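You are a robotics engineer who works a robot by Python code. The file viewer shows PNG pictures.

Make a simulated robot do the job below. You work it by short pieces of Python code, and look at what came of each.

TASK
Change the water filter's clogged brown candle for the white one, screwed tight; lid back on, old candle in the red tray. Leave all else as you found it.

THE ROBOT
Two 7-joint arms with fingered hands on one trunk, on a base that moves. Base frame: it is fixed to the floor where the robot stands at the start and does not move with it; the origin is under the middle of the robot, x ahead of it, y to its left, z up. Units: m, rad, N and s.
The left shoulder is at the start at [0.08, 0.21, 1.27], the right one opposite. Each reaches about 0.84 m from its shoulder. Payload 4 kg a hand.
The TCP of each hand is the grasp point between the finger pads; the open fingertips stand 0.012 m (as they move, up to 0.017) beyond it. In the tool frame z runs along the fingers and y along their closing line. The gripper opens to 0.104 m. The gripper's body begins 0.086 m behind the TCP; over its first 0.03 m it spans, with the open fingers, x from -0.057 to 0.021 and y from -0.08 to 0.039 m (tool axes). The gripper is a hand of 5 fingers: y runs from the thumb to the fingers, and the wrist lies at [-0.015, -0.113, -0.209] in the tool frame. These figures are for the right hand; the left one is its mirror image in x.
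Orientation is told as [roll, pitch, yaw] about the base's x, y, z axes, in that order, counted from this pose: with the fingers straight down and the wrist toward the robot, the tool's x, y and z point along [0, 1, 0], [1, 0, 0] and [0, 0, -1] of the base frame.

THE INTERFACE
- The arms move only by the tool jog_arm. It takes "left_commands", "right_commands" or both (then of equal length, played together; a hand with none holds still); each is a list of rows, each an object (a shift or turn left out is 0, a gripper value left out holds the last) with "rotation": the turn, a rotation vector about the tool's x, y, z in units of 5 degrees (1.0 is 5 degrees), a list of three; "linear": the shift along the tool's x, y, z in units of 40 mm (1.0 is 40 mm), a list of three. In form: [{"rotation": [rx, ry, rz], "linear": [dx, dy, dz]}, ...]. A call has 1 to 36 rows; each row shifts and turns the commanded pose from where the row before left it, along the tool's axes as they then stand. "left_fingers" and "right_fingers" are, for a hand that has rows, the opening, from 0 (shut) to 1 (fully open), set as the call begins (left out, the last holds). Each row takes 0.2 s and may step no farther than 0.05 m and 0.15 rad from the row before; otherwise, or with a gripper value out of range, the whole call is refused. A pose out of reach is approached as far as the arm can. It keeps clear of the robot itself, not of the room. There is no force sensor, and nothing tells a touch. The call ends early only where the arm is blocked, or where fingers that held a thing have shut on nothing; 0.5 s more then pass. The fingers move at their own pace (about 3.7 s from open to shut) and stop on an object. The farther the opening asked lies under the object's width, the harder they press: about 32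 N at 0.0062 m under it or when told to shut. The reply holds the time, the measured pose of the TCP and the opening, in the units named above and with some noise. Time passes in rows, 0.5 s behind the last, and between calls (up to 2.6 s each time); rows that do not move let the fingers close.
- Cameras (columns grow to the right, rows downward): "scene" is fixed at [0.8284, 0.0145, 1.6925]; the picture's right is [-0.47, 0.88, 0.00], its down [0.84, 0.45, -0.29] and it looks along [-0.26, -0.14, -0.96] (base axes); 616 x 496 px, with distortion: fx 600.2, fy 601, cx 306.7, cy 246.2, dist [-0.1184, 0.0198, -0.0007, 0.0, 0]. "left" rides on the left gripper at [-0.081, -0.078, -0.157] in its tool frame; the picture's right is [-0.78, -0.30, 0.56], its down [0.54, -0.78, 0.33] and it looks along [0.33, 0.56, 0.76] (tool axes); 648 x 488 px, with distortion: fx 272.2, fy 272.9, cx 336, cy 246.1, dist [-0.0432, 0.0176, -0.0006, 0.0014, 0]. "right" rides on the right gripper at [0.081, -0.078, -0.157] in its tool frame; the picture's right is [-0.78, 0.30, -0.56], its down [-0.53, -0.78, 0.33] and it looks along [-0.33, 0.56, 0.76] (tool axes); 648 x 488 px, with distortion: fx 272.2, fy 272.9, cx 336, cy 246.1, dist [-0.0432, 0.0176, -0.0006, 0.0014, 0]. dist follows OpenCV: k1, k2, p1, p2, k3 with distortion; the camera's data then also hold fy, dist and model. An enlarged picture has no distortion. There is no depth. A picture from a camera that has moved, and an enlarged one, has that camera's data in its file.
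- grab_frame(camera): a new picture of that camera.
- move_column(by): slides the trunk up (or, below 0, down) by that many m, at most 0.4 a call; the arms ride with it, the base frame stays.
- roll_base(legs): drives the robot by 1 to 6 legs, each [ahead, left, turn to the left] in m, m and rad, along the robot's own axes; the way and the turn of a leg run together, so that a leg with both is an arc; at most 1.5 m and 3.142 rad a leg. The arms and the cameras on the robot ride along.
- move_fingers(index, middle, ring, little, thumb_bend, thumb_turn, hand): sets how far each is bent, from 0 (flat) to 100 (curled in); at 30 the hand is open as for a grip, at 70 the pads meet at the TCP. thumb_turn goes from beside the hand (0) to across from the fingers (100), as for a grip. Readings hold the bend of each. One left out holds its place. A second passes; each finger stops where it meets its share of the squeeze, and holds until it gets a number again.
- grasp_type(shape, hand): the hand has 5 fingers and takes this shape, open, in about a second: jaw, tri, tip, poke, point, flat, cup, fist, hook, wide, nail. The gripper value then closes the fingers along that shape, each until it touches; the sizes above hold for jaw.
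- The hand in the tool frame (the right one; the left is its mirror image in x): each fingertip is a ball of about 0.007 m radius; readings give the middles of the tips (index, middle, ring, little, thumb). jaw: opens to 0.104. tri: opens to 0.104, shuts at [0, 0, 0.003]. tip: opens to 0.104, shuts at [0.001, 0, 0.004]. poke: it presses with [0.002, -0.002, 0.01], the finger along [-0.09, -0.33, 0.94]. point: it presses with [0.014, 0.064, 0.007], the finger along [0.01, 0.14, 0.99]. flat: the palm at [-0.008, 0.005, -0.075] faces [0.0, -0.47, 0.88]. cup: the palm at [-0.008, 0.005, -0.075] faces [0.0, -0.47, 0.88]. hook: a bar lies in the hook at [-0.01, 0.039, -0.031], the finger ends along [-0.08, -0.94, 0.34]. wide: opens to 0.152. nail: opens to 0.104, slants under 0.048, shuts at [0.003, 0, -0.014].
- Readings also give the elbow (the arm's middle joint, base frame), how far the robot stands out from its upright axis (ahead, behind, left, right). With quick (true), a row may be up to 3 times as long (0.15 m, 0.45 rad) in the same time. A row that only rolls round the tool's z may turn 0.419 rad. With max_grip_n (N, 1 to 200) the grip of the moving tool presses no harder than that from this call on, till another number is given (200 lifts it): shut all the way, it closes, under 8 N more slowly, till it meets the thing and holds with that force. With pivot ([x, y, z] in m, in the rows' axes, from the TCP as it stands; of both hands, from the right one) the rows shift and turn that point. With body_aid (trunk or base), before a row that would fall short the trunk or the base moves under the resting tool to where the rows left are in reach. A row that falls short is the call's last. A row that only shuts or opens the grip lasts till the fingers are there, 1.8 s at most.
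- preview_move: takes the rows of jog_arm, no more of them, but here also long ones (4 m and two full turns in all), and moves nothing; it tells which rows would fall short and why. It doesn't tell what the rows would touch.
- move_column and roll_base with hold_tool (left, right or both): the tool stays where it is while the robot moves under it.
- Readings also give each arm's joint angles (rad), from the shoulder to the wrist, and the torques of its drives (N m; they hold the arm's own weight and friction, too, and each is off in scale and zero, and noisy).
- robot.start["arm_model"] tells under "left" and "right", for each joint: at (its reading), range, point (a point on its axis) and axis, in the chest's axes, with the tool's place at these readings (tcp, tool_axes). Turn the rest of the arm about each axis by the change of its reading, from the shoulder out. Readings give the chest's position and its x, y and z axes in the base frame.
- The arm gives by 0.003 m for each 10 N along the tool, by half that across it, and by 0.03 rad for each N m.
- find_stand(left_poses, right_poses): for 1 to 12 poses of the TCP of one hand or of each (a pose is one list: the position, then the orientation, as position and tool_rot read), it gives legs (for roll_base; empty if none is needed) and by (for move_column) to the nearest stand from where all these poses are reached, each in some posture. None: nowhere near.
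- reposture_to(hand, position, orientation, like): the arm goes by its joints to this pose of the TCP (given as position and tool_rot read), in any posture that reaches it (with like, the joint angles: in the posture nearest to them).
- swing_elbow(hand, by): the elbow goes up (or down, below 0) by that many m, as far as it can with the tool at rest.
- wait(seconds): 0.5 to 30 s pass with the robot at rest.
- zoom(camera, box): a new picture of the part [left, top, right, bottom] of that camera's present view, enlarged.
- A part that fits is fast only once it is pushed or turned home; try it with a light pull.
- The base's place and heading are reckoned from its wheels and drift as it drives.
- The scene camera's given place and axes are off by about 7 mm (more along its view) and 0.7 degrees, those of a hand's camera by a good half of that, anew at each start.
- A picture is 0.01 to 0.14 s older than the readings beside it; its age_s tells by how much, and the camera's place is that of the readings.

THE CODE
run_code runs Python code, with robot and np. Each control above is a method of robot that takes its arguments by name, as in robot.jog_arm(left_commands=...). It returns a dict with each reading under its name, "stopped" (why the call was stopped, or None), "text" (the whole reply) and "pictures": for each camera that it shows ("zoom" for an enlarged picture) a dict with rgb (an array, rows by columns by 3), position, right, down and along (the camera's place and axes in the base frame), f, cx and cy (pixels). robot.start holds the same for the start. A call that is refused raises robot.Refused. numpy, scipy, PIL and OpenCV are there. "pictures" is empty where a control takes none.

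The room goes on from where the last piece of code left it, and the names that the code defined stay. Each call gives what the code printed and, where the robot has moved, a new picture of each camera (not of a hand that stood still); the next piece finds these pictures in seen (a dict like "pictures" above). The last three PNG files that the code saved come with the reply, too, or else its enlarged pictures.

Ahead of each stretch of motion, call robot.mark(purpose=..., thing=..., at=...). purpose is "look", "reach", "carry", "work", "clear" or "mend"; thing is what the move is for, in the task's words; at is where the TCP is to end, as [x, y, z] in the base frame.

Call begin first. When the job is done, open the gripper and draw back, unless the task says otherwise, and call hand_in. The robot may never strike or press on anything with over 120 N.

Request:
begin()

```text
The code runs in /workdir/runs/start0.
time_s: 0.0
left_position: [0.4769, 0.1333, 1.0316]
left_tool_rot: [0.0, 0.002, 0.001]
left_opening: 0.1036
left_shape: jaw
left_bend: [30.0, 30.0, 30.0, 30.0, 30.0, 97.0]
left_fingertips: [[-0.0067, 0.0579, 0.0033], [0.0114, 0.0587, 0.0038], [0.028, 0.06, 0.0002], [0.0428, 0.0577, -0.0191], [0.0007, -0.0593, 0.0013]]
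left_joint angles: [-0.131, 0.471, -0.103, 2.005, -0.099, -1.841, 0.18]
left_joint torques: [0.63, 11.78, 1.1, 3.38, -0.11, 1.19, 0.12]
left_elbow: [0.1982, 0.1948, 0.9948]
right_position: [0.3604, -0.2294, 1.0301]
right_tool_rot: [0.001, 0.003, 0.001]
right_opening: 0.1037
right_shape: jaw
right_bend: [30.0, 30.0, 30.0, 30.0, 30.0, 97.0]
right_fingertips: [[0.0059, 0.0571, 0.0028], [-0.0117, 0.0589, 0.0047], [-0.0277, 0.0591, 0.0005], [-0.0426, 0.0567, -0.0195], [0.0003, -0.0585, 0.0018]]
right_joint angles: [0.23, 0.183, -0.026, 2.431, 0.138, -1.974, -0.108]
right_joint torques: [0.19, 5.33, 0.01, 3.24, 0.15, 0.82, -0.07]
right_elbow: [0.1111, -0.2186, 0.9701]
trunk travel left (down, up): [-0.645, 0.195]
robot x, y, heading: [0.0039, -0.0012, -0.001]
stands out: [0.552, 0.27, 0.282, 0.292]
chest position: [0.0034, -0.0007, 1.2694]
chest axes: [[1.0, 0.0, -0.0019], [0.0, 1.0, 0.0002], [0.0019, -0.0002, 1.0]]
at 0 s; pictures: scene, right, left
```

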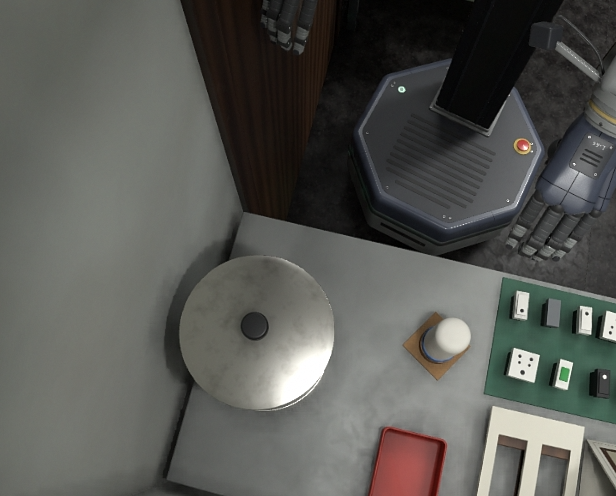

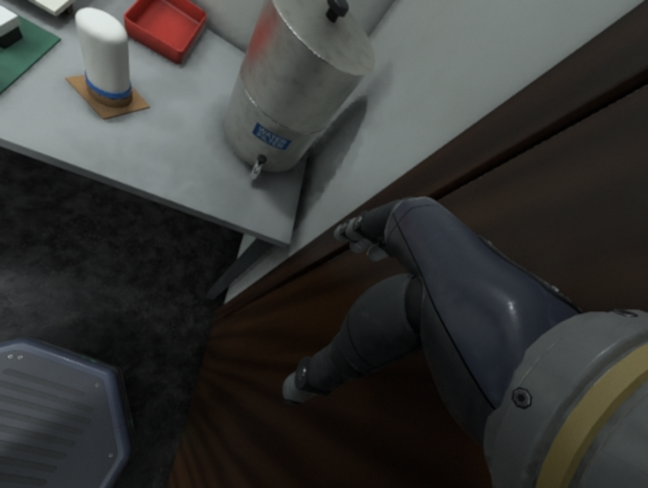

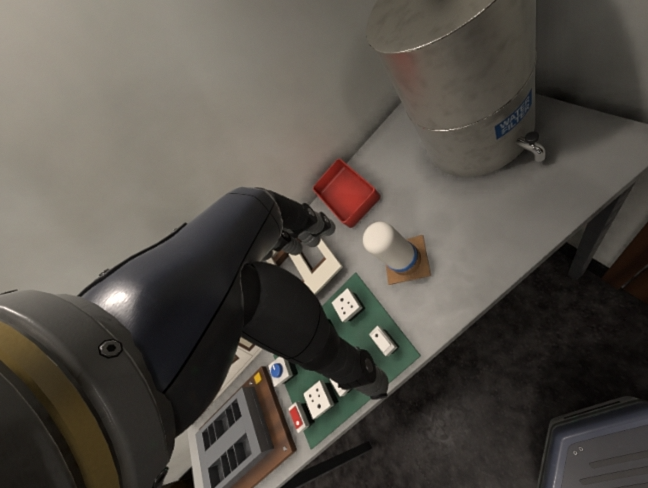

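```python
import json
print(robot.start.keys())
for k,v in robot.start['pictures'].items():
    print(k,{a:b for a,b in v.items() if a!='rgb'})
print(robot.start['arm_model'])
z1=robot.zoom(camera='scene',box=[160,230,360,430])
z2=robot.zoom(camera='scene',box=[380,290,500,400])
z3=robot.zoom(camera='right',box=[40,0,400,200])
print({a:b for a,b in z3['pictures']['zoom'].items() if a!='rgb'})
```

```text
dict_keys(['stopped', 'text', 'time_s', 'left_position', 'left_tool_rot', 'left_opening', 'left_shape', 'left_bend', 'left_fingertips', 'left_joint angles', 'left_joint torques', 'left_elbow', 'right_position', 'right_tool_rot', 'right_opening', 'right_shape', 'right_bend', 'right_fingertips', 'right_joint angles', 'right_joint torques', 'right_elbow', 'trunk travel left (down, up)', 'robot x, y, heading', 'stands out', 'chest position', 'chest axes', 'pictures', 'arm_model'])
scene {'position': array([0.8284, 0.0145, 1.6925]), 'right': array([-0.4721,  0.8816,  0.    ]), 'down': array([ 0.8429,  0.4514, -0.2927]), 'along': array([-0.2581, -0.1382, -0.9562]), 'f': 600.2, 'cx': 306.7, 'cy': 246.2, 'fy': 601.0, 'dist': array([-0.1184,  0.0198, -0.0007,  0.    ,  0.    ]), 'model': 'radial', 'age_s': 0.104}
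right {'position': array([ 0.2828, -0.1484,  1.1867]), 'right': array([ 0.2972, -0.7749,  0.5579]), 'down': array([-0.7768, -0.536 , -0.3307]), 'along': array([ 0.5552, -0.3351, -0.7612]), 'f': 272.2, 'cx': 336.0, 'cy': 246.1, 'fy': 272.9, 'dist': array([-0.0432,  0.0176, -0.0006,  0.0014,  0.    ]), 'model': 'radial', 'age_s': 0.096}
left {'position': array([0.4001, 0.0504, 1.1894]), 'right': array([-0.2976, -0.7757, -0.5566]), 'down': array([-0.7767,  0.5357, -0.3313]), 'along': array([ 0.5551,  0.3336, -0.7619]), 'f': 272.2, 'cx': 336.0, 'cy': 246.1, 'fy': 272.9, 'dist': array([-0.0432,  0.0176, -0.0006,  0.0014,  0.    ]), 'model': 'radial', 'age_s': 0.111}
{'left': {'at': [-0.13055, 0.47089, -0.10385, 2.00591, -0.09948, -1.84167, 0.18029], 'range': [[-1.8675, 1.8675], [-1.15192, 2.16421], [-2.56563, 2.56563], [0.03491, 2.56563], [-2.86234, 2.86234], [-2.00713, 2.00713], [-3.00197, 3.00197]], 'point': [[0.0774, 0.2103, 0.0702], [0.0776, 0.2103, 0.0002], [0.1182, 0.205, -0.0799], [0.1957, 0.1969, -0.2759], [0.2372, 0.1832, -0.1882], [0.3583, 0.148, -0.0278], [0.4006, 0.148, -0.0836]], 'axis': [[-0.0019, 0.0002, 1.0], [-0.1301, -0.9915, 0.0], [-0.4515, 0.0592, 0.8903], [-0.2209, -0.9742, -0.0472], [-0.5937, 0.1727, -0.786], [-0.143, -0.9838, -0.1081], [-0.6041, 0.0002, 0.7969]], 'slides': [False, False, False, False, False, False, False], 'tcp': [0.4724, 0.1329, -0.2367], 'tool_axes': [[0.0001, 1.0, -0.0002], [1.0, -0.0001, 0.0029], [0.0029, -0.0002, -1.0]]}, 'right': {'at': [0.23091, 0.18396, -0.02635, 2.43072, 0.13753, -1.97432, -0.10751], 'range': [[-1.8675, 1.8675], [-1.15192, 2.16421], [-2.56563, 2.56563], [0.03491, 2.56563], [-2.86234, 2.86234], [-2.00713, 2.00713], [-3.00197, 3.00197]], 'point': [[0.0774, -0.2097, 0.0703], [0.0776, -0.2097, 0.0003], [0.0938, -0.2135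, -0.0882], [0.1123, -0.2184, -0.2982], [0.1426, -0.2242, -0.2051], [0.2428, -0.2442, -0.0286], [0.2851, -0.2443, -0.0844]], 'axis': [[0.0019, -0.0002, -1.0], [-0.2289, -0.9735, -0.0002], [0.18, -0.0421, -0.9828], [-0.2036, -0.979, 0.0047], [0.4915, -0.0981, 0.8653], [-0.0856, -0.9943, -0.0641], [0.6041, -0.0007, -0.7969]], 'slides': [False, False, False, False, False, False, False], 'tcp': [0.3569, -0.2294, -0.2375], 'tool_axes': [[0.0001, 1.0, -0.0008], [1.0, -0.0001, 0.0028], [0.0028, -0.0008, -1.0]]}}
{'position': array([ 0.2828, -0.1484,  1.1867]), 'right': array([ 0.2972, -0.7749,  0.5579]), 'down': array([-0.7768, -0.536 , -0.3307]), 'along': array([ 0.5552, -0.3351, -0.7612]), 'f': 476.0, 'cx': 533.9, 'cy': 457.6, 'age_s': 0.096}
at 0 s; pictures: 002_zoom.png, 003_zoom.png, 004_zoom.png
```

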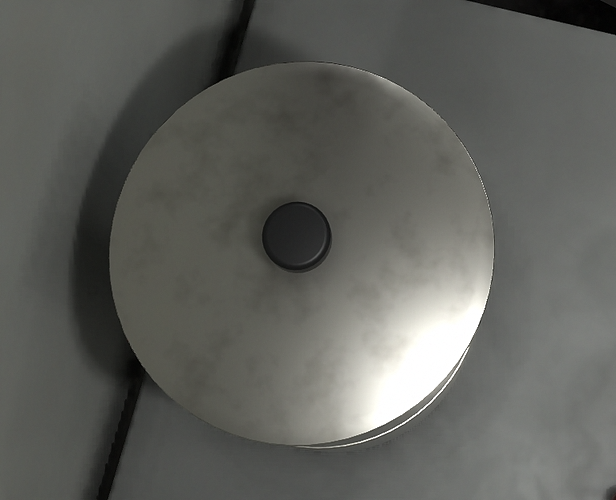

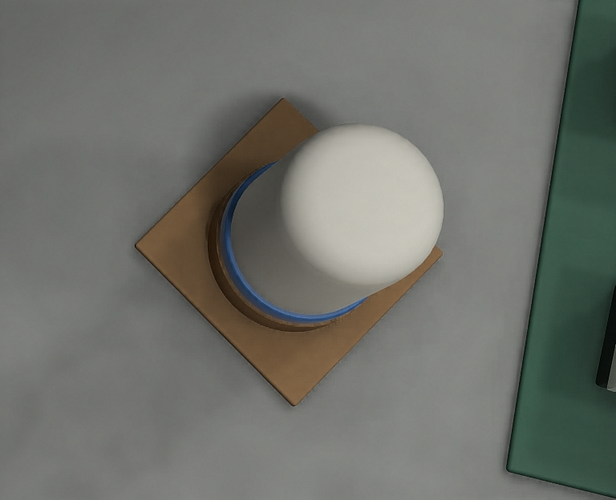

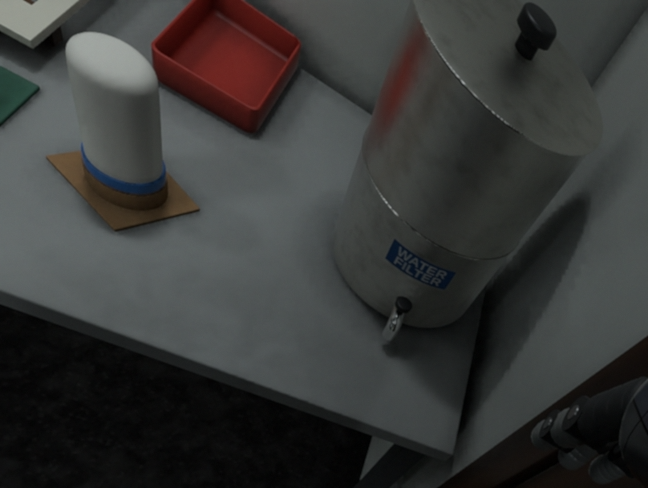

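```python
import cv2
from PIL import Image, ImageDraw
from scipy.spatial.transform import Rotation as Rot
from scipy.optimize import least_squares
def Kof(p):
    return np.array([[p['f'],0,p['cx']],[0,p.get('fy',p['f']),p['cy']],[0,0,1.]])
def Rof(p):
    R=np.array([p['right'],p['down'],p['along']],float).T
    u,s,vt=np.linalg.svd(R); return u@vt
def ray(p,uv):
    d=p.get('dist',None)
    xy=cv2.undistortPoints(np.array([[uv]],float),Kof(p),None if d is None else np.array(d,float)).ravel()
    v=Rof(p)@np.array([xy[0],xy[1],1]); return np.array(p['position'],float),v/np.linalg.norm(v)
def proj(p,X):
    X=np.atleast_2d(np.array(X,float))
    Xc=(X-np.array(p['position']))@Rof(p)
    d=p.get('dist',None)
    uv,_=cv2.projectPoints(Xc,np.zeros(3),np.zeros(3),Kof(p),None if d is None else np.array(d,float))
    return uv.reshape(-1,2)
def onz(p,uv,z):
    o,v=ray(p,uv); return o+v*(z-o[2])/v[2]
def tri(*obs):
    A=np.zeros((3,3));b=np.zeros(3)
    rs=[ray(p,uv) for p,uv in obs]
    for o,v in rs:
        M=np.eye(3)-np.outer(v,v);A+=M;b+=M@o
    X=np.linalg.solve(A,b)
    return X,[round(float(np.linalg.norm((np.eye(3)-np.outer(v,v))@(X-o))),4) for o,v in rs]
np.set_printoptions(precision=4,suppress=True)
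S0=robot.start['pictures']['scene'];R0=robot.start['pictures']['right'];L0=robot.start['pictures']['left']
Z=lambda cam,box: robot.zoom(camera=cam,box=box)['pictures']['zoom']
zs_lid=z1['pictures']['zoom'];zs_c=z2['pictures']['zoom'];zr_all=z3['pictures']['zoom']
zl_c=Z('left',[300,150,460,300])
zr_lid=Z('right',[270,0,400,95])
zr_c=Z('right',[50,0,220,125])
```

```text
at 0 s; pictures: 005_zoom.png, 006_zoom.png, 007_zoom.png
```

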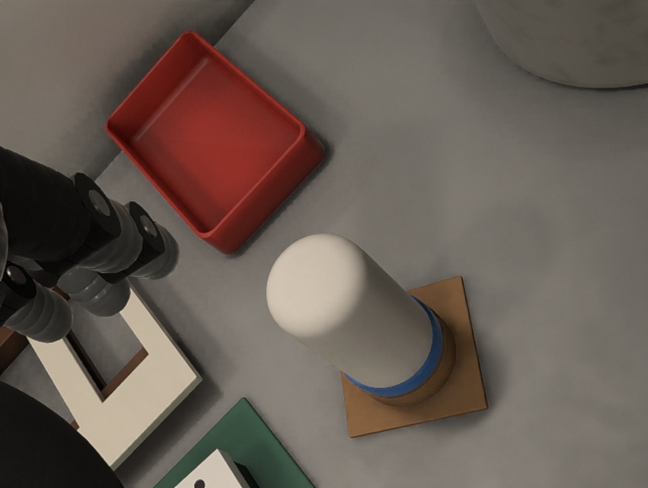

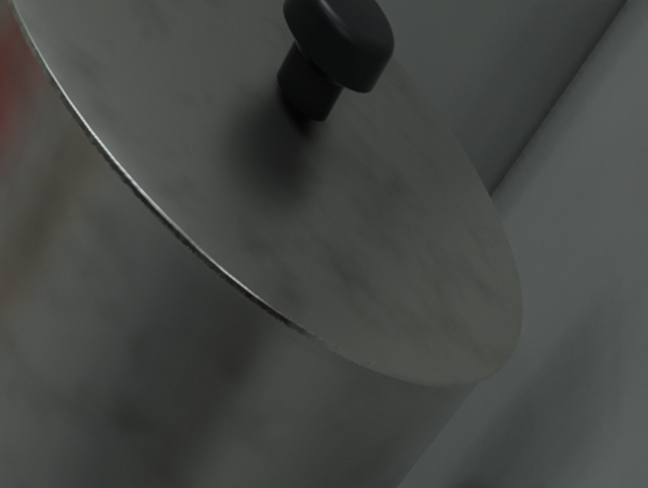

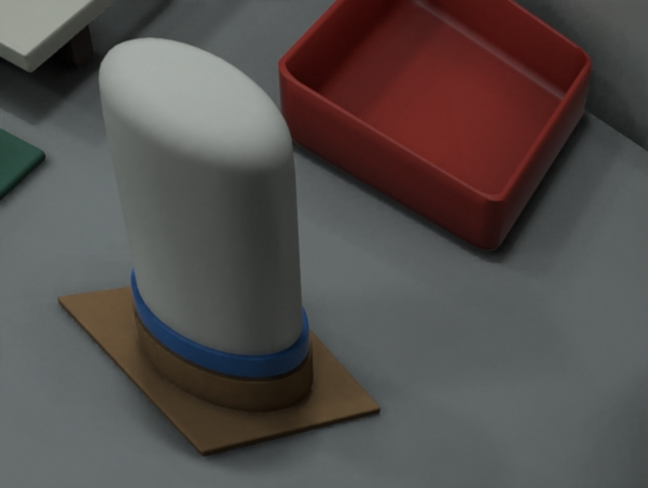

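```python
print('card L',tri((zs_c,(135,245)),(zl_c,(462,277)),(zr_c,(380,409))))
print('card T',tri((zs_c,(283,98)),(zl_c,(487,408)),(zr_c,(204,452))))
print('card R',tri((zs_c,(442,252)),(zl_c,(351,437)),(zr_c,(59,299))))
print('cand top',tri((zs_c,(366,201)),(zl_c,(313,282)),(zr_c,(196,92))))
print('knob top',tri((zs_lid,(295,234)),(zr_all,(538,20))))
print('table corner',tri((S0,(244,211)),(R0,(290,243))))
print('mat corner',tri((zs_c,(507,470)),(zl_c,(245,398)),(zr_c,(45,156))))
print('mat corner2',tri((S0,(502,278)),(L0,(420,355))))
zs_t=Z('scene',[350,400,470,496])
zl_f=Z('left',[350,0,648,220])
zs_w=Z('scene',[100,150,460,496])
```

```text
card L (array([0.6424, 0.0852, 0.7233]), [0.0048, 0.0051, 0.0035])
card T (array([0.5683, 0.11  , 0.7231]), [0.005, 0.0048, 0.0032])
card R (array([0.5928, 0.1846, 0.7222]), [0.0051, 0.0049, 0.0034])
cand top (array([0.6182, 0.1354, 0.8437]), [0.0042, 0.005, 0.0031])
knob top (array([ 0.7568, -0.0919,  1.0181]), [0.0002, 0.0002])
table corner (array([ 0.5619, -0.2534,  0.7231]), [0.0026, 0.0026])
mat corner (array([0.6523, 0.2367, 0.7202]), [0.0047, 0.0048, 0.0037])
mat corner2 (array([0.464 , 0.1865, 0.7288]), [0.0032, 0.0032])
at 0 s; pictures: 008_zoom.png, 009_zoom.png, 010_zoom.png
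```

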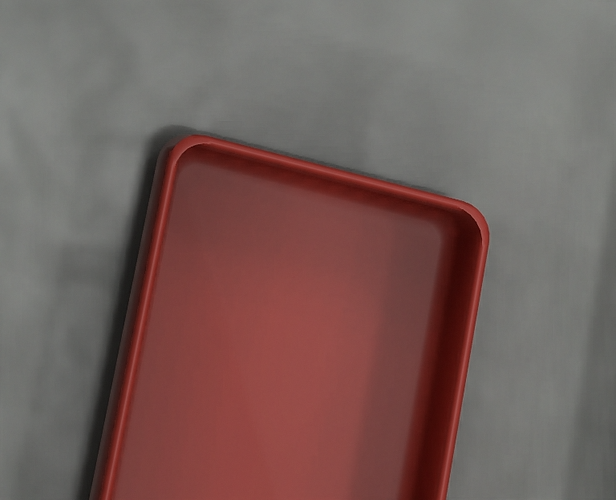

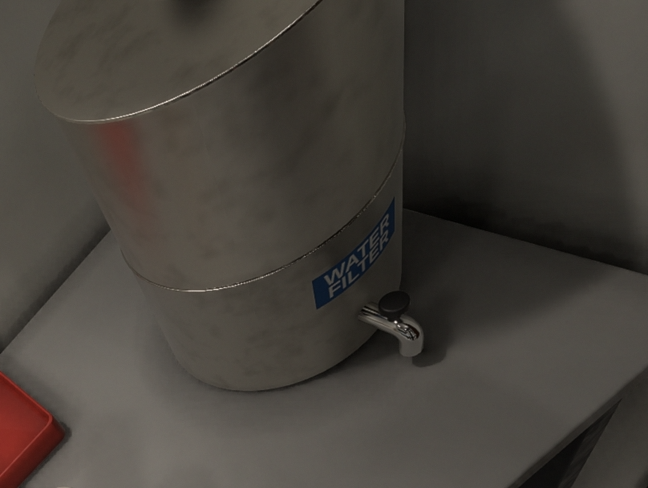

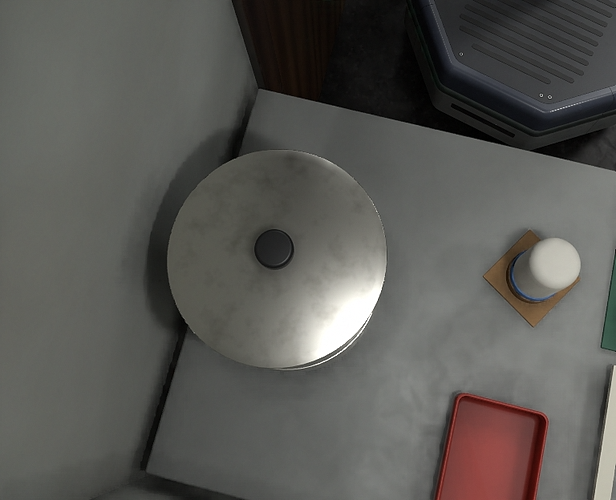

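```python
zt=0.722
for n,uv in dict(front_r=(244,211),back_r=(167,480),front_l=(616,298),back2=(220,495),mat1=(502,278),mat2=(485,393),frame=(492,406),frame2=(478,495)).items():
    print(n,onz(S0,uv,zt))
print('tray rim near right',tri((zs_t,(183,141)),(zl_c,(305,127)),(zr_c,(497,199))))
print('tray rim near left',tri((zs_t,(482,212)),(zl_c,(205,238)),(zr_c,(282,66))))
print('tray rim far right',tri((zl_c,(190,33)),(zr_c,(588,58))))
for uv in [(305,127),(205,238),(190,33),(108,126)]: print(onz(zl_c,uv,0.757))
# lid circle
pts_s=[(316,62),(494,245),(300,445),(110,262),(160,128),(440,113),(440,388),(165,389)]
pts_r=[(16,0),(60,92),(130,183),(225,275),(300,330),(440,386),(521,320),(495,200)]
pts_l=[(320,0),(230,70),(160,105),(85,122),(35,75)]
def circ_res(p,uvs,c,r):
    return [np.linalg.norm(onz(p,uv,c[2])[:2]-c[:2])-r for uv in uvs]
f=lambda x: np.r_[circ_res(zs_lid,pts_s,x[:3],x[3]),0.4*np.array(circ_res(zr_lid,pts_r,x[:3],x[3])),0.4*np.array(circ_res(zl_f,pts_l,x[:3],x[3]))]
s=least_squares(f,[0.755,-0.09,0.98,0.09]);print(s.x,s.fun)
print('knob dia',np.linalg.norm(onz(zs_lid,(262,235),1.013)-onz(zs_lid,(331,237),1.013)))
print('cand dia',np.linalg.norm(onz(zs_c,(300,150),0.835)-onz(zs_c,(425,256),0.835)))
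```

```text
front_r [ 0.5616 -0.251   0.722 ]
back_r [ 1.0013 -0.1379  0.722 ]
front_l [0.3993 0.382  0.722 ]
back2 [ 0.9805 -0.0548  0.722 ]
mat1 [0.4605 0.1909 0.722 ]
mat2 [0.6482 0.2416 0.722 ]
frame [0.6616 0.2602 0.722 ]
frame2 [0.7954 0.2967 0.722 ]
tray rim near right (array([0.7735, 0.1154, 0.7564]), [0.0052, 0.0061, 0.0047])
tray rim near left (array([0.7495, 0.2056, 0.7564]), [0.004, 0.004, 0.0034])
tray rim far right (array([0.9255, 0.1539, 0.7493]), [0.0036, 0.0036])
[0.7797 0.1124 0.757 ]
[0.7535 0.2042 0.757 ]
[0.9215 0.1514 0.757 ]
[0.8986 0.2405 0.757 ]
[ 0.7571 -0.091   0.9901  0.0916] [-0.0005  0.0005  0.0004 -0.0006 -0.0008  0.0013  0.0022 -0.0007  0.0002
  0.0019  0.0026  0.0031  0.0032  0.0028  0.0005 -0.0002 -0.0038 -0.0052
 -0.0057 -0.0043  0.    ]
knob dia 0.03194481295760238
cand dia 0.05105143610354262
at 0 s; pictures: none, as the robot has not moved
```

```python
def save(p,name,gamma=1.0,scale=1):
    im=p['rgb'] if isinstance(p,dict) else p
    im=(255*(im/255.)**gamma).astype(np.uint8)
    I=Image.fromarray(im)
    if scale!=1: I=I.resize((int(I.width*scale),int(I.height*scale)),Image.LANCZOS)
    I.save(name)
save(S0,'a.png',0.55,2);save(R0,'b.png',0.5,2);save(L0,'c.png',0.55,2)
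```

```text
at 0 s; pictures: a.png, b.png, c.png
```

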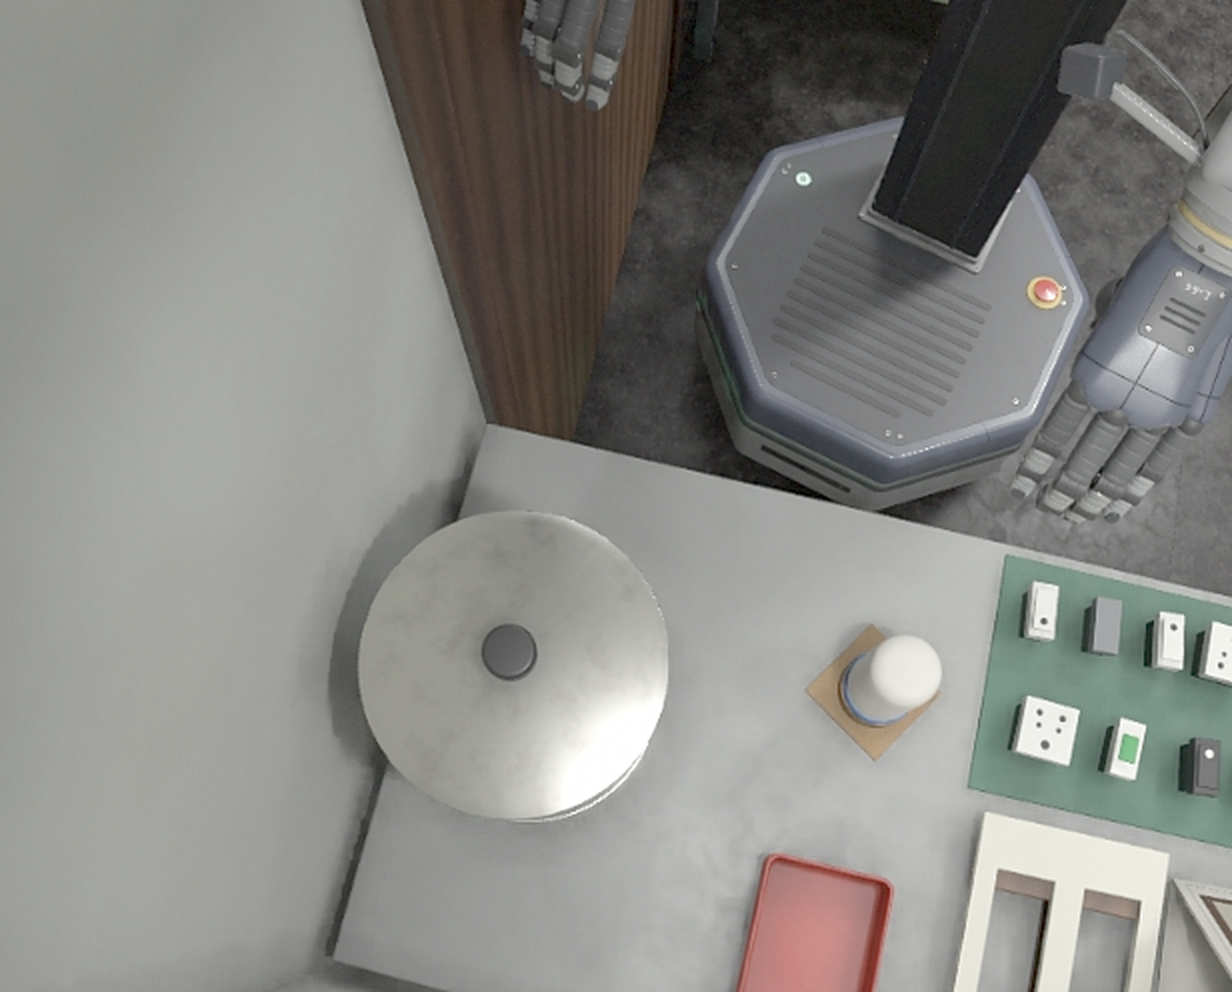

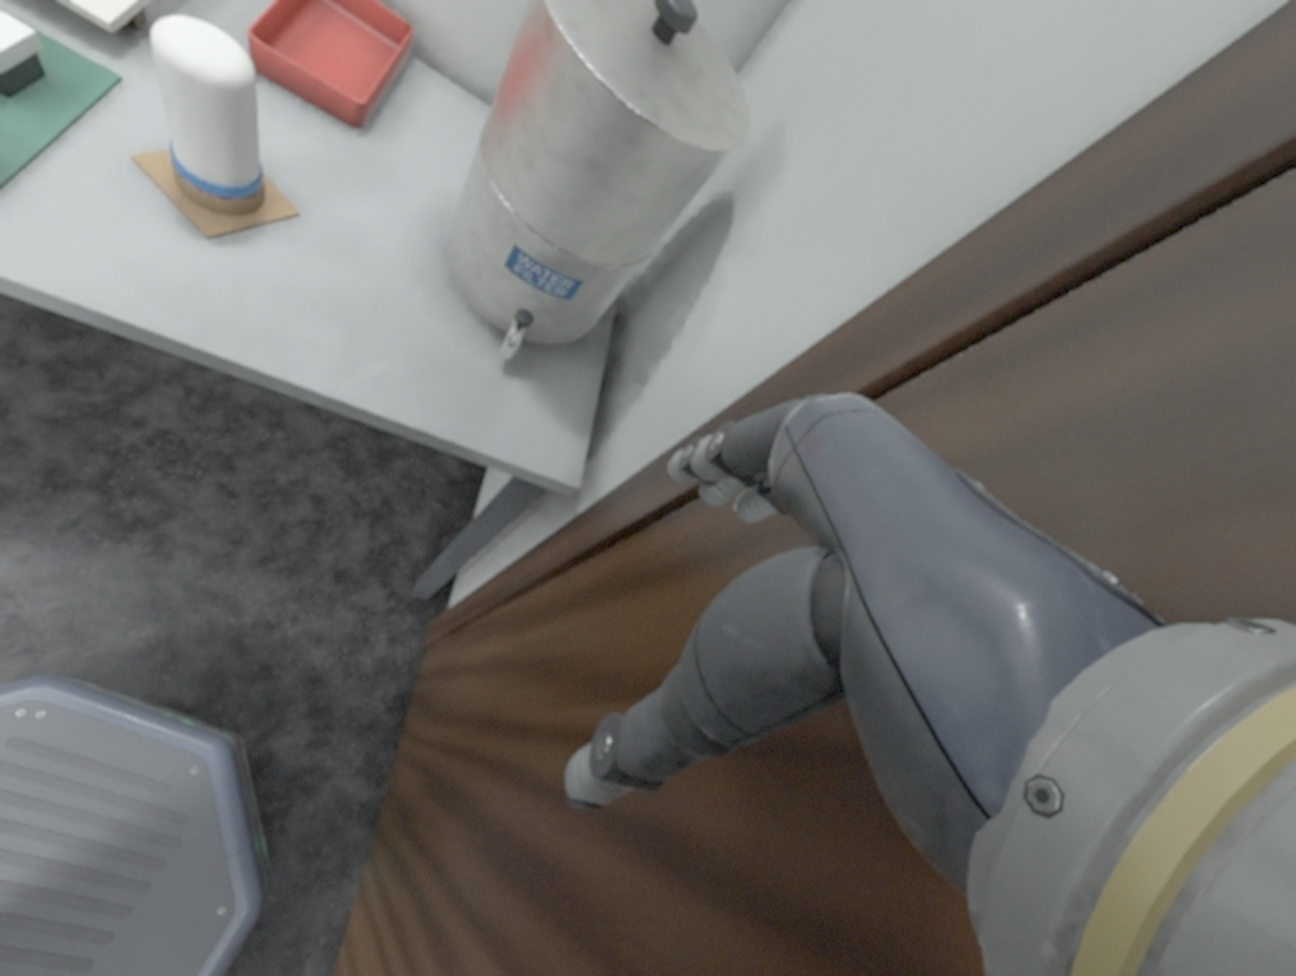

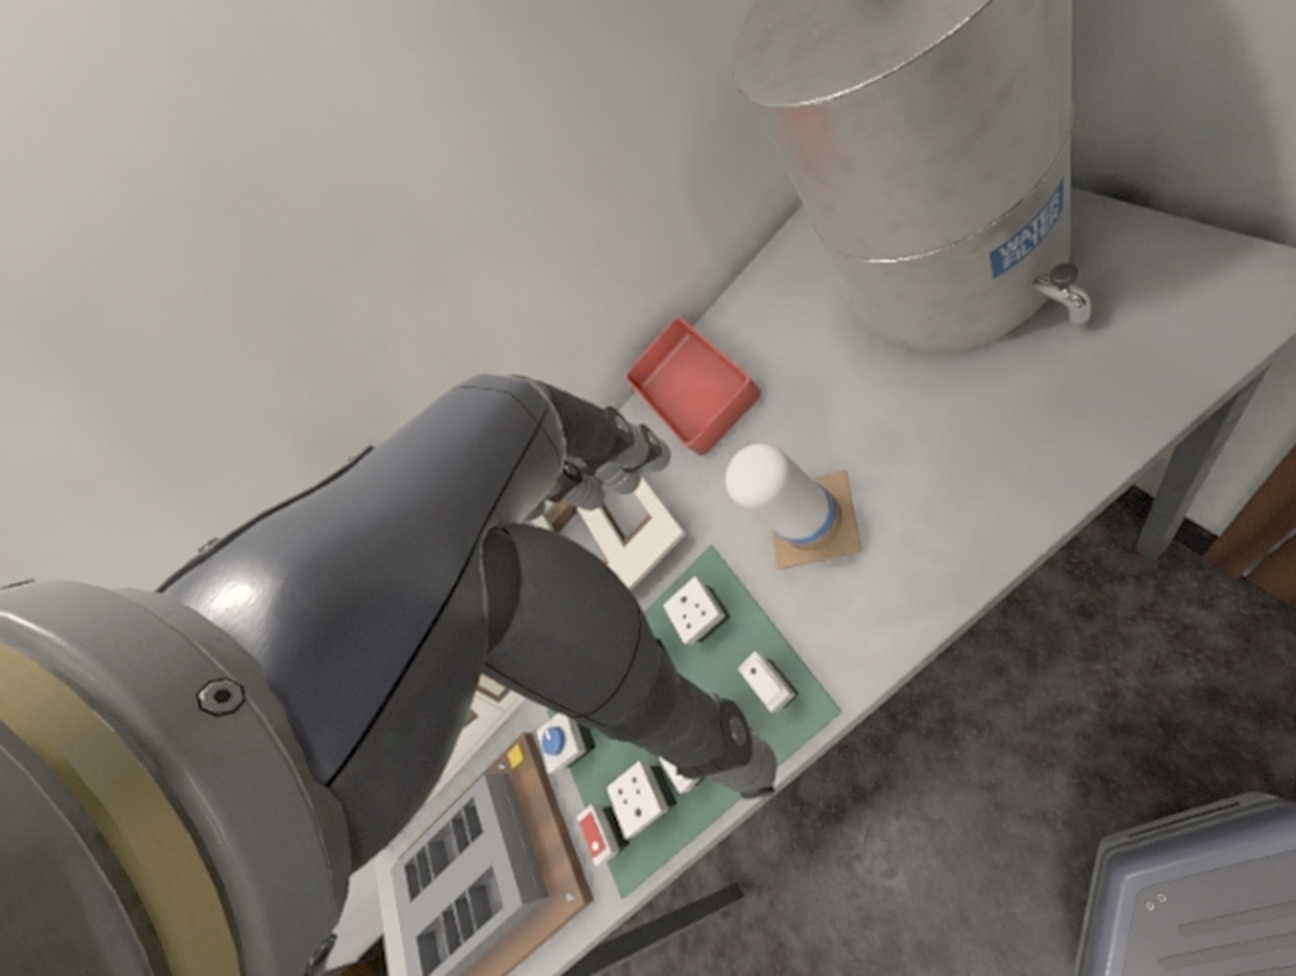

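```python
th=np.radians(14.4);U=np.array([np.cos(th),np.sin(th),0]);V=np.array([-np.sin(th),np.cos(th),0]);O=np.array([0.5616,-0.251,0])
uvz=lambda X:np.array([(X-O)@U,(X-O)@V,X[2]])
for p,uv in [(S0,(288,220)),(S0,(315,115)),(S0,(335,47)),(R0,(168,487)),(R0,(195,390)),(R0,(214,314)),(R0,(224,303)),(R0,(243,235)),(L0,(602,279)),(L0,(622,288)),(L0,(647,304)),(L0,(590,270)),(L0,(573,279)),(R0,(211,299))]:
    print(uv,uvz(onz(p,uv,0)))
# vertical wall corner seen by right cam, and door frame edge
for uv in [(369,37),(396,0)]:
    print('corner',[uvz(onz(R0,uv,z)) for z in (0.8,0.9,1.0)])
for uv in [(243,208),(181,0)]:
    print('frame S',[uvz(onz(S0,uv,z)) for z in (0.5,0.8,1.1,1.2)])
for uv in [(290,257),(640,3)]:
    print('frame R',[uvz(onz(R0,uv,z)) for z in (0.5,0.8,1.1,1.2)])
print(uvz(np.array([0.757,-0.091,1])))
AM=robot.start['arm_model']
R_HOME=np.array([[0,1,0],[1,0,0],[0,0,-1.]]).T
def Rtool(rpy): return Rot.from_euler('xyz',rpy).as_matrix()@R_HOME
def rpy_of(R): return Rot.from_matrix(R@R_HOME.T).as_euler('xyz')
def fk(hand,q):
    m=AM[hand];R=np.eye(3);t=np.zeros(3);pts=[]
    for i in range(7):
        p=np.array(m['point'][i]);a=np.array(m['axis'][i]);a=a/np.linalg.norm(a)
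        pts.append(R@p+t)
        Ri=Rot.from_rotvec(a*(q[i]-m['at'][i])).as_matrix()
        t=R@(p-Ri@p)+t;R=R@Ri
    return R@np.array(m['tcp'])+t,R@np.array(m['tool_axes']).T,np.array(pts)
print(fk('left',robot.start['left_joint angles']))
d=np.radians
C=[0.757,-0.091]
r=robot.find_stand(left_poses=[[*C,0.935,0,0,d(y)] for y in (0,-45,-90,-130)]+[[*C,1.11,0,0,d(-45)],[0.618,0.135,0.82,0,0,d(-45)],[0.83,0.18,0.83,0,0,d(-30)]],right_poses=[[*C,1.005,0,0,d(15)],[*C,1.05,0,0,d(15)]])
print(r['text'])
```

```text
(288, 220) [-0.245  -0.0063  0.    ]
(315, 115) [-0.6081 -0.0105  0.    ]
(335, 47) [-0.8739 -0.0058 -0.    ]
(168, 487) [-0.5897 -0.0268  0.    ]
(195, 390) [-0.315  -0.0248  0.    ]
(214, 314) [-0.0412 -0.0156  0.    ]
(224, 303) [ 0.0103 -0.0417  0.    ]
(243, 235) [ 0.3339 -0.0408  0.    ]
(602, 279) [-0.0261 -0.0207  0.    ]
(622, 288) [-0.0765 -0.0302  0.    ]
(647, 304) [-0.1424 -0.0288 -0.    ]
(590, 270) [ 0.0141 -0.0243  0.    ]
(573, 279) [0.0256 0.0309 0.    ]
(211, 299) [0.014 0.012 0.   ]
corner [array([ 0.7852, -0.1065,  0.8   ]), array([ 0.5189, -0.0353,  0.9   ]), array([0.2526, 0.0358, 1.    ])]
corner [array([ 1.2654, -0.2365,  0.8   ]), array([ 0.8749, -0.1317,  0.9   ]), array([ 0.4845, -0.0269,  1.    ])]
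frame S [array([-0.0802, -0.0476,  0.5   ]), array([0.0216, 0.0124, 0.8   ]), array([0.1234, 0.0724, 1.1   ]), array([0.1573, 0.0924, 1.2   ])]
frame S [array([-0.5674, -0.3442,  0.5   ]), array([-0.343 , -0.2096,  0.8   ]), array([-0.1187, -0.075 ,  1.1   ]), array([-0.0439, -0.0301,  1.2   ])]
frame R [array([ 0.0739, -0.0969,  0.5   ]), array([-0.0652,  0.0191,  0.8   ]), array([-0.2043,  0.1352,  1.1   ]), array([-0.2507,  0.1739,  1.2   ])]
frame R [array([-5.949,  4.781,  0.5  ]), array([-3.4569,  2.766 ,  0.8   ]), array([-0.9648,  0.751 ,  1.1   ]), array([-0.134 ,  0.0794,  1.2   ])]
[0.2291 0.1064 1.    ]
(array([ 0.4726,  0.1328, -0.2368]), array([[ 0.0004,  1.    ,  0.0026],
       [ 1.    , -0.0004, -0.0006],
       [-0.0006,  0.0026, -1.    ]]), array([[ 0.0774,  0.2103,  0.0702],
       [ 0.0776,  0.2103,  0.0002],
       [ 0.1182,  0.205 , -0.0799],
       [ 0.1957,  0.1968, -0.2759],
       [ 0.2373,  0.1832, -0.1882],
       [ 0.3585,  0.148 , -0.0279],
       [ 0.4008,  0.148 , -0.0837]]))
legs: [[0.3, 0.0, 0.0], [0.0, 0.0, -0.262]]
by: 0.0
at 0 s; pictures: scene
```

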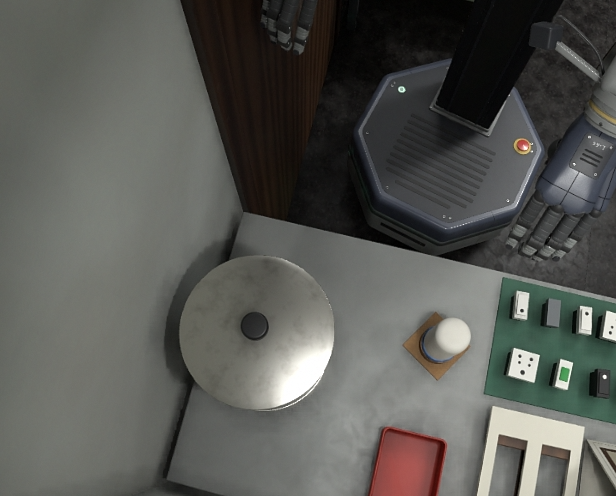

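```python
print('leg2',uvz(onz(L0,(371,445),0)))
print('base edge',tri((S0,(446,217)),(L0,(578,450)),(R0,(15,357))))
for uv in [(437,108),(487,128)]: print(onz(S0,uv,0.3))
def ik(hand,P,R,base,cz,q0):
    Rb=Rot.from_euler('z',base[2]).as_matrix();pc=np.array([base[0],base[1],cz])
    Pl=Rb.T@(np.array(P)-pc);Rl=Rb.T@R
    rg=np.array(AM[hand]['range']);mid=rg.mean(1);half=(rg[:,1]-rg[:,0])/2
    def f(q):
        p,r,_=fk(hand,q)
        return np.r_[(p-Pl)*100,Rot.from_matrix(r@Rl.T).as_rotvec()*20,0.05*(q-q0),0.03*((q-mid)/half)**3]
    s=least_squares(f,np.clip(q0,rg[:,0]+.021,rg[:,1]-.021),bounds=(rg[:,0]+.02,rg[:,1]-.02),max_nfev=60)
    p,r,pts=fk(hand,s.x)
    return s.x,np.linalg.norm(s.fun[:6])/100,(Rb@pts.T).T+pc
for base,cz in [((0.30,0.16,d(-12)),1.33),((0.32,0.19,d(-20)),1.33)]:
    print('base',base,cz)
    q=np.array(robot.start['left_joint angles'])
    for y in (5,-30,-70,-110,-125,-140):
        q,e,pts=ik('left',[*C,0.935],Rtool([0,0,d(y)]),base,cz,q);print('L',y,round(e,4),q.round(2),pts[3].round(2))
    for P,y in (([*C,1.11],0),([*C,1.11],-60),([*C,1.11],-120),([0.618,0.135,0.82],-30),([0.618,0.135,1.11],-20),([0.83,0.18,0.83],-20)):
        q,e,pts=ik('left',P,Rtool([0,0,d(y)]),base,cz,np.array(robot.start['left_joint angles']));print('L',P,y,round(e,4),q.round(2),pts[3].round(2))
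    q=np.array(robot.start['right_joint angles'])
    for P,y in (([*C,1.005],5),([*C,1.05],5),([0.53,-0.11,1.04],5),([0.52,-0.12,0.9],5)):
        q,e,pts=ik('right',P,Rtool([0,0,d(y)]),base,cz,q);print('R',P,y,round(e,4),q.round(2),uvz(pts[3]).round(2))
```

```text
leg2 [0.0259 1.0214 0.    ]
base edge (array([0.2067, 0.0783, 0.2578]), [0.0061, 0.0049, 0.0022])
[-0.0462 -0.0632  0.3   ]
[-0.0562  0.0775  0.3   ]
base (0.3, 0.16, np.float64(-0.20943951023931956)) 1.33
L 5 0.0 [-0.76  0.77 -0.28  0.9  -0.42 -1.46  1.29] [0.53 0.19 1.1 ]
L -30 0.0 [-0.58  0.62 -0.34  1.15 -0.16 -1.2   0.62] [0.54 0.24 1.08]
L -70 0.0 [-0.41  0.65 -0.35  1.1   0.41 -1.1  -0.33] [0.56 0.26 1.08]
L -110 0.0 [-0.41  0.88 -0.27  0.7   0.81 -1.31 -1.21] [0.6  0.23 1.13]
L -125 0.0 [-0.44  1.03 -0.27  0.43  0.89 -1.38 -1.52] [0.62 0.2  1.16]
L -140 0.0045 [-0.5   1.23 -0.27  0.05  0.91 -1.41 -1.86] [0.63 0.17 1.21]
L [0.757, -0.091, 1.11] 0 0.0 [-0.75  0.98 -0.23  1.15 -0.39 -1.8   0.97] [0.56 0.16 1.15]
L [0.757, -0.091, 1.11] -60 0.0 [-0.52  0.88 -0.2   1.34  0.24 -1.56 -0.06] [0.59 0.21 1.13]
L [0.757, -0.091, 1.11] -120 0.0 [-0.49  1.15 -0.02  0.8   0.67 -1.76 -1.19] [0.62 0.18 1.19]
L [0.618, 0.135, 0.82] -30 0.0 [-0.33 -0.36 -0.26  1.76 -0.32 -0.8   0.38] [0.32 0.42 1.06]
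L [0.618, 0.135, 1.11] -20 0.0 [-1.46  0.41  0.7   2.37 -0.67 -1.99  0.09] [0.4  0.24 1.05]
L [0.83, 0.18, 0.83] -20 0.0 [-0.08  0.16 -0.09  1.37 -0.   -0.89  0.03] [0.45 0.34 1.03]
R [0.757, -0.091, 1.005] 5 0.0 [ 0.08  0.31 -0.14  1.81  0.18 -1.49 -0.18] [-0.11  0.2   1.04]
R [0.757, -0.091, 1.05] 5 0.0 [ 0.08  0.42 -0.14  1.86  0.2  -1.64 -0.15] [-0.09  0.18  1.05]
R [0.53, -0.11, 1.04] 5 0.0 [ 0.28 -0.33  0.18  2.54  0.48 -1.69 -0.55] [-0.26  0.32  1.05]
R [0.52, -0.12, 0.9] 5 0.0 [ 0.31 -0.62  0.16  2.16  0.57 -1.09 -0.87] [-0.31  0.38  1.1 ]
base (0.32, 0.19, np.float64(-0.3490658503988659)) 1.33
L 5 0.0 [-0.72  0.74 -0.26  0.95 -0.45 -1.53  1.35] [0.56 0.2  1.1 ]
L -30 0.0 [-0.54  0.58 -0.33  1.21 -0.23 -1.25  0.7 ] [0.56 0.25 1.07]
L -70 0.0 [-0.34  0.58 -0.35  1.21  0.32 -1.12 -0.22] [0.58 0.27 1.07]
L -110 0.0 [-0.31  0.78 -0.3   0.88  0.77 -1.31 -1.09] [0.63 0.24 1.1 ]
L -125 0.0 [-0.33  0.9  -0.31  0.67  0.87 -1.4  -1.38] [0.64 0.23 1.13]
L -140 0.0 [-0.38  1.06 -0.32  0.38  0.93 -1.47 -1.68] [0.66 0.2  1.17]
L [0.757, -0.091, 1.11] 0 0.0 [-0.71  0.96 -0.21  1.2  -0.44 -1.87  1.02] [0.58 0.16 1.14]
L [0.757, -0.091, 1.11] -60 0.0 [-0.47  0.84 -0.2   1.43  0.18 -1.61  0.02] [0.61 0.21 1.12]
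L [0.757, -0.091, 1.11] -120 0.0 [-0.42  1.06 -0.04  0.97  0.68 -1.78 -1.07] [0.65 0.19 1.17]
L [0.618, 0.135, 0.82] -30 0.0 [-0.34 -0.42 -0.31  1.79 -0.5  -0.84  0.64] [0.36 0.45 1.06]
L [0.618, 0.135, 1.11] -20 0.0 [-1.67  0.43  0.81  2.4  -0.86 -1.99  0.18] [0.4  0.27 1.05]
L [0.83, 0.18, 0.83] -20 0.0 [-0.06  0.04 -0.04  1.49 -0.08 -0.89  0.13] [0.46 0.36 1.03]
R [0.757, -0.091, 1.005] 5 0.0 [ 0.03  0.36 -0.17  1.75  0.24 -1.48 -0.24] [-0.11  0.21  1.04]
R [0.757, -0.091, 1.05] 5 0.0 [ 0.04  0.46 -0.17  1.8   0.25 -1.63 -0.2 ] [-0.09  0.2   1.05]
R [0.53, -0.11, 1.04] 5 0.0 [ 0.28 -0.19  0.17  2.46  0.52 -1.79 -0.62] [-0.22  0.33  1.04]
R [0.52, -0.12, 0.9] 5 0.0 [ 0.3  -0.5   0.16  2.11  0.59 -1.21 -0.96] [-0.27  0.4   1.08]
at 0 s; pictures: none, as the robot has not moved
```

```python
g=robot.grab_frame(camera='left');print(g['text']);print(g.keys())
last=dict(robot.start)
def upd(r):
    for k,v in r.items():
        if k not in('pictures',): last[k]=v
    return r
def pose(h,r=None):
    r=r or last
    return np.array(r[h+'_position'],float),Rtool(r[h+'_tool_rot'])
def rows_from(poses):
    rows=[]
    for (p0,R0_),(p1,R1) in zip(poses[:-1],poses[1:]):
        rows.append({'linear':[float(x) for x in R0_.T@(p1-p0)/0.04],'rotation':[float(x) for x in Rot.from_matrix(R0_.T@R1).as_rotvec()/np.radians(5)]})
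    return rows
def path(wps,n=None,step=0.03,astep=0.12,blend=0.0,ease=True):
    """wps: list of (p,R); polyline with rounded corners, sampled into n rows"""
    dense=[]
    for (p0,Ra),(p1,Rb) in zip(wps[:-1],wps[1:]):
        rv=Rot.from_matrix(Ra.T@Rb).as_rotvec()
        L=max(np.linalg.norm(p1-p0)/step,np.linalg.norm(rv)/astep)
        m=max(1,int(round(L*40)))
        for s in np.arange(m)/m: dense.append((p0+(p1-p0)*s,Ra@Rot.from_rotvec(rv*s).as_matrix()))
    dense.append(wps[-1]);N=len(dense)-1
    P=np.array([x[0] for x in dense])
    w=int(blend/step*40)
    if w>0:
        P=np.array([P[i-min(w,i,N-i):i+min(w,i,N-i)+1].mean(0) for i in range(N+1)])
    if n is None: n=max(1,int(np.ceil(N/40)))+(1 if ease else 0)
    wt=np.ones(n)
    if ease and n>2: wt[0]=wt[-1]=0.5
    idx=np.round(np.r_[0,np.cumsum(wt)]/wt.sum()*N).astype(int)
    return [(P[i],dense[i][1]) for i in idx]
def show(r,hs=('left','right')):
    print('t',r.get('time_s'),'stopped',r.get('stopped'))
    for h in hs:
        print(h,r[h+'_position'],np.degrees(r[h+'_tool_rot']).round(1),'open',r[h+'_opening'],'bend',r.get(h+'_bend'))
        print('   q',r[h+'_joint angles'],'tau',r[h+'_joint torques'],'elbow',r[h+'_elbow'])
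    print('base',r.get('robot x, y, heading'),'chest',r.get('chest position'))
A=lambda *a:np.array(a,float)
Ry=lambda y,p=0,r=0:Rtool([d(r),d(p),d(y)])
pl=path([pose('left'),(A(0.335,0.15,0.985),Ry(-12))],n=6)
pr=path([pose('right'),(A(0.39,-0.16,1.03),Ry(18))],n=6)
print(robot.preview_move(left_commands=rows_from(pl),right_commands=rows_from(pr))['text'])
```

```text
taken
dict_keys(['stopped', 'text', 'taken', 'pictures'])
every row is in reach
left fingertips at the last pose, as now bent (base frame): [[0.389, 0.132, 0.982], [0.393, 0.148, 0.981], [0.398, 0.165, 0.985], [0.398, 0.18, 1.004], [0.276, 0.162, 0.983]]
right fingertips at the last pose, as now bent (base frame): [[0.443, -0.137, 1.028], [0.449, -0.153, 1.027], [0.454, -0.169, 1.031], [0.457, -0.184, 1.05], [0.333, -0.178, 1.029]]
at 0 s; pictures: scene
```

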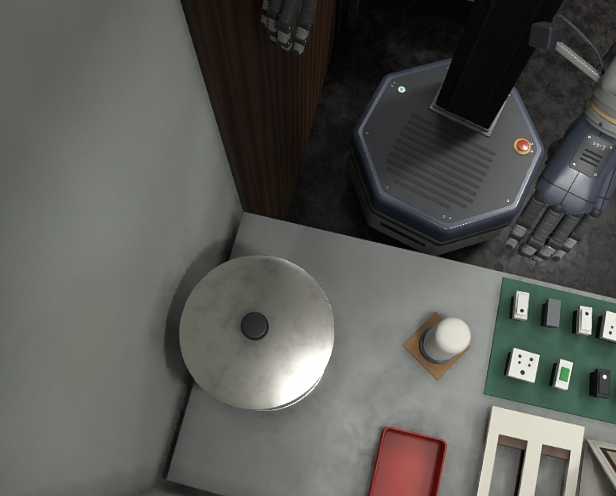

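```python
FE={'cardL':A(0.6424,0.0852,0.7233),'cardT':A(0.5683,0.11,0.7231),'cardR':A(0.5928,0.1846,0.7222),
'mat1':A(0.6523,0.2367,0.722),'mat2':A(0.464,0.1865,0.724),'tab':A(0.5619,-0.2534,0.7221)}
FE['sock']=tri((S0,(523,365)),(L0,(345.5,303)))[0]
FE['sw1']=tri((S0,(521,305)),(L0,(382,340)))[0]
FE['frame']=tri((S0,(492,406)),(L0,(342,266)),(R0,(56,12)))[0]
FE['cardB']=onz(zs_c,(295,405),0.7233)+A(0.003,-0.003,0)
print(FE)
VIEWS=[]
def snap(cam,epoch,names=None):
    p=robot.grab_frame(camera=cam)['pictures'][cam]
    v={'cam':cam,'epoch':epoch,'full':p,'z':{},'obs':{}}
    H,W=p['rgb'].shape[:2]
    for n in (names or FE):
        X=FE[n]
        if ((X-p['position'])@p['along'])<0.05: continue
        u,w=proj(p,X)[0]
        if not(6<u<W-6 and 6<w<H-6): continue
        l=int(np.clip(u-54,0,W-108));t=int(np.clip(w-42,0,H-84))
        v['z'][n]=Z(cam,[l,t,l+108,t+84])
    VIEWS.append(v);return v
def ortho(p,X,half,res=0.00025):
    n=int(round(half/res));g=np.arange(-n,n+1)*res
    gx,gy=np.meshgrid(g,g,indexing='ij')
    P=np.stack([X[0]+gx,X[1]+gy,np.full_like(gx,X[2])],-1).reshape(-1,3)
    uv=proj(p,P).reshape(2*n+1,2*n+1,2).astype(np.float32)
    return cv2.remap(p['rgb'],uv[...,0],uv[...,1],cv2.INTER_LINEAR,borderMode=cv2.BORDER_REPLICATE)
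for c in('scene','left','right'): snap(c,0)
def sheet(vs,name,half=0.022,cor=None):
    rows=[]
    for v in vs:
        row=[]
        for n in FE:
            s=2*int(round(half/0.00035))+1
            if n in v['z']:
                p=v['z'][n]
                if n in v['obs']: X=onz(p,v['obs'][n],FE[n][2])
                else: X=FE[n]
                im=ortho(p,X,half,0.00035).copy();im=(255*(im/255.)**0.7).astype(np.uint8)
                if n in v['obs']: cv2.circle(im,(s//2,s//2),2,(255,0,0),-1)
            else: im=np.zeros((s,s,3),np.uint8)
            cv2.putText(im,n,(2,12),0,0.4,(255,255,0));row.append(im)
        rows.append(np.hstack(row))
    Image.fromarray(np.vstack(rows)).save(name)
sheet(VIEWS,'a.png')
```

```text
{'cardL': array([0.6424, 0.0852, 0.7233]), 'cardT': array([0.5683, 0.11  , 0.7231]), 'cardR': array([0.5928, 0.1846, 0.7222]), 'mat1': array([0.6523, 0.2367, 0.722 ]), 'mat2': array([0.464 , 0.1865, 0.724 ]), 'tab': array([ 0.5619, -0.2534,  0.7221]), 'sock': array([0.5907, 0.264 , 0.7642]), 'sw1': array([0.5033, 0.2251, 0.7613]), 'frame': array([0.6685, 0.2494, 0.7473]), 'cardB': array([0.6681, 0.1615, 0.7233])}
at 0 s; pictures: a.png
```

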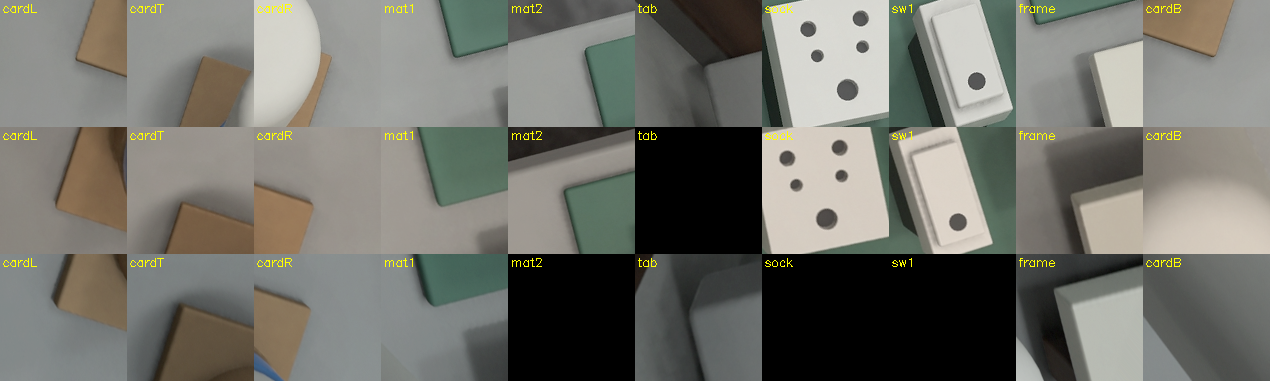

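```python
robot.mark(purpose='reach',thing='filter lid',at=[0.65,-0.11,1.09])
r=upd(robot.jog_arm(left_commands=rows_from(pl),right_commands=rows_from(pr),left_fingers=0.8,right_fingers=0.65));show(r)
for c in('left','right'): snap(c,0)
r=upd(robot.move_column(by=0.06));show(r);print(r['stands out'])
for c in('left','right'): snap(c,0)
sheet(VIEWS,'a.png')
```

```text
t 2.3 stopped None
left [0.3333, 0.1509, 0.9847] [ -0.2  -0.1 -12.1] open 0.0827 bend [38.0, 38.0, 38.0, 39.0, 39.0, 98.0]
   q [-0.061, -0.138, -0.072, 2.454, 0.042, -1.67, -0.061] tau [0.73, 3.2, 0.9, 4.14, 0.06, 1.14, 0.12] elbow [0.0177, 0.2164, 0.9785]
right [0.3887, -0.1598, 1.0323] [-0.1 -0.1 17.8] open 0.0687 bend [44.0, 44.0, 44.0, 44.0, 43.0, 99.0]
   q [0.108, 0.279, -0.127, 2.311, 0.223, -1.948, -0.138] tau [0.24, 6.21, 0.19, 3.43, 0.17, 0.73, -0.04] elbow [0.1446, -0.2203, 0.9778]
base [0.0039, -0.0012, -0.001] chest [0.002, -0.0005, 1.2698]
t 3.6 stopped None
left [0.3342, 0.1521, 1.0424] [ -0.2  -0.1 -12.1] open 0.0827 bend [38.0, 38.0, 38.0, 39.0, 39.0, 98.0]
   q [-0.059, -0.14, -0.073, 2.45, 0.042, -1.667, -0.063] tau [0.65, 3.19, 1.04, 4.36, 0.15, 1.11, 0.16] elbow [0.0197, 0.2157, 1.0329]
right [0.389, -0.159, 1.0923] [-0.1 -0.1 17.8] open 0.0687 bend [44.0, 44.0, 44.0, 44.0, 43.0, 99.0]
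   q [0.115, 0.276, -0.133, 2.311, 0.223, -1.944, -0.136] tau [0.1, 7.09, 0.26, 2.89, 0.23, 0.73, -0.03] elbow [0.143, -0.2182, 1.0363]
base [0.0039, -0.0012, -0.001] chest [0.001, 0.0003, 1.3299]
[0.462, 0.27, 0.278, 0.282]
at 4 s; pictures: scene, right, left, a.png
```

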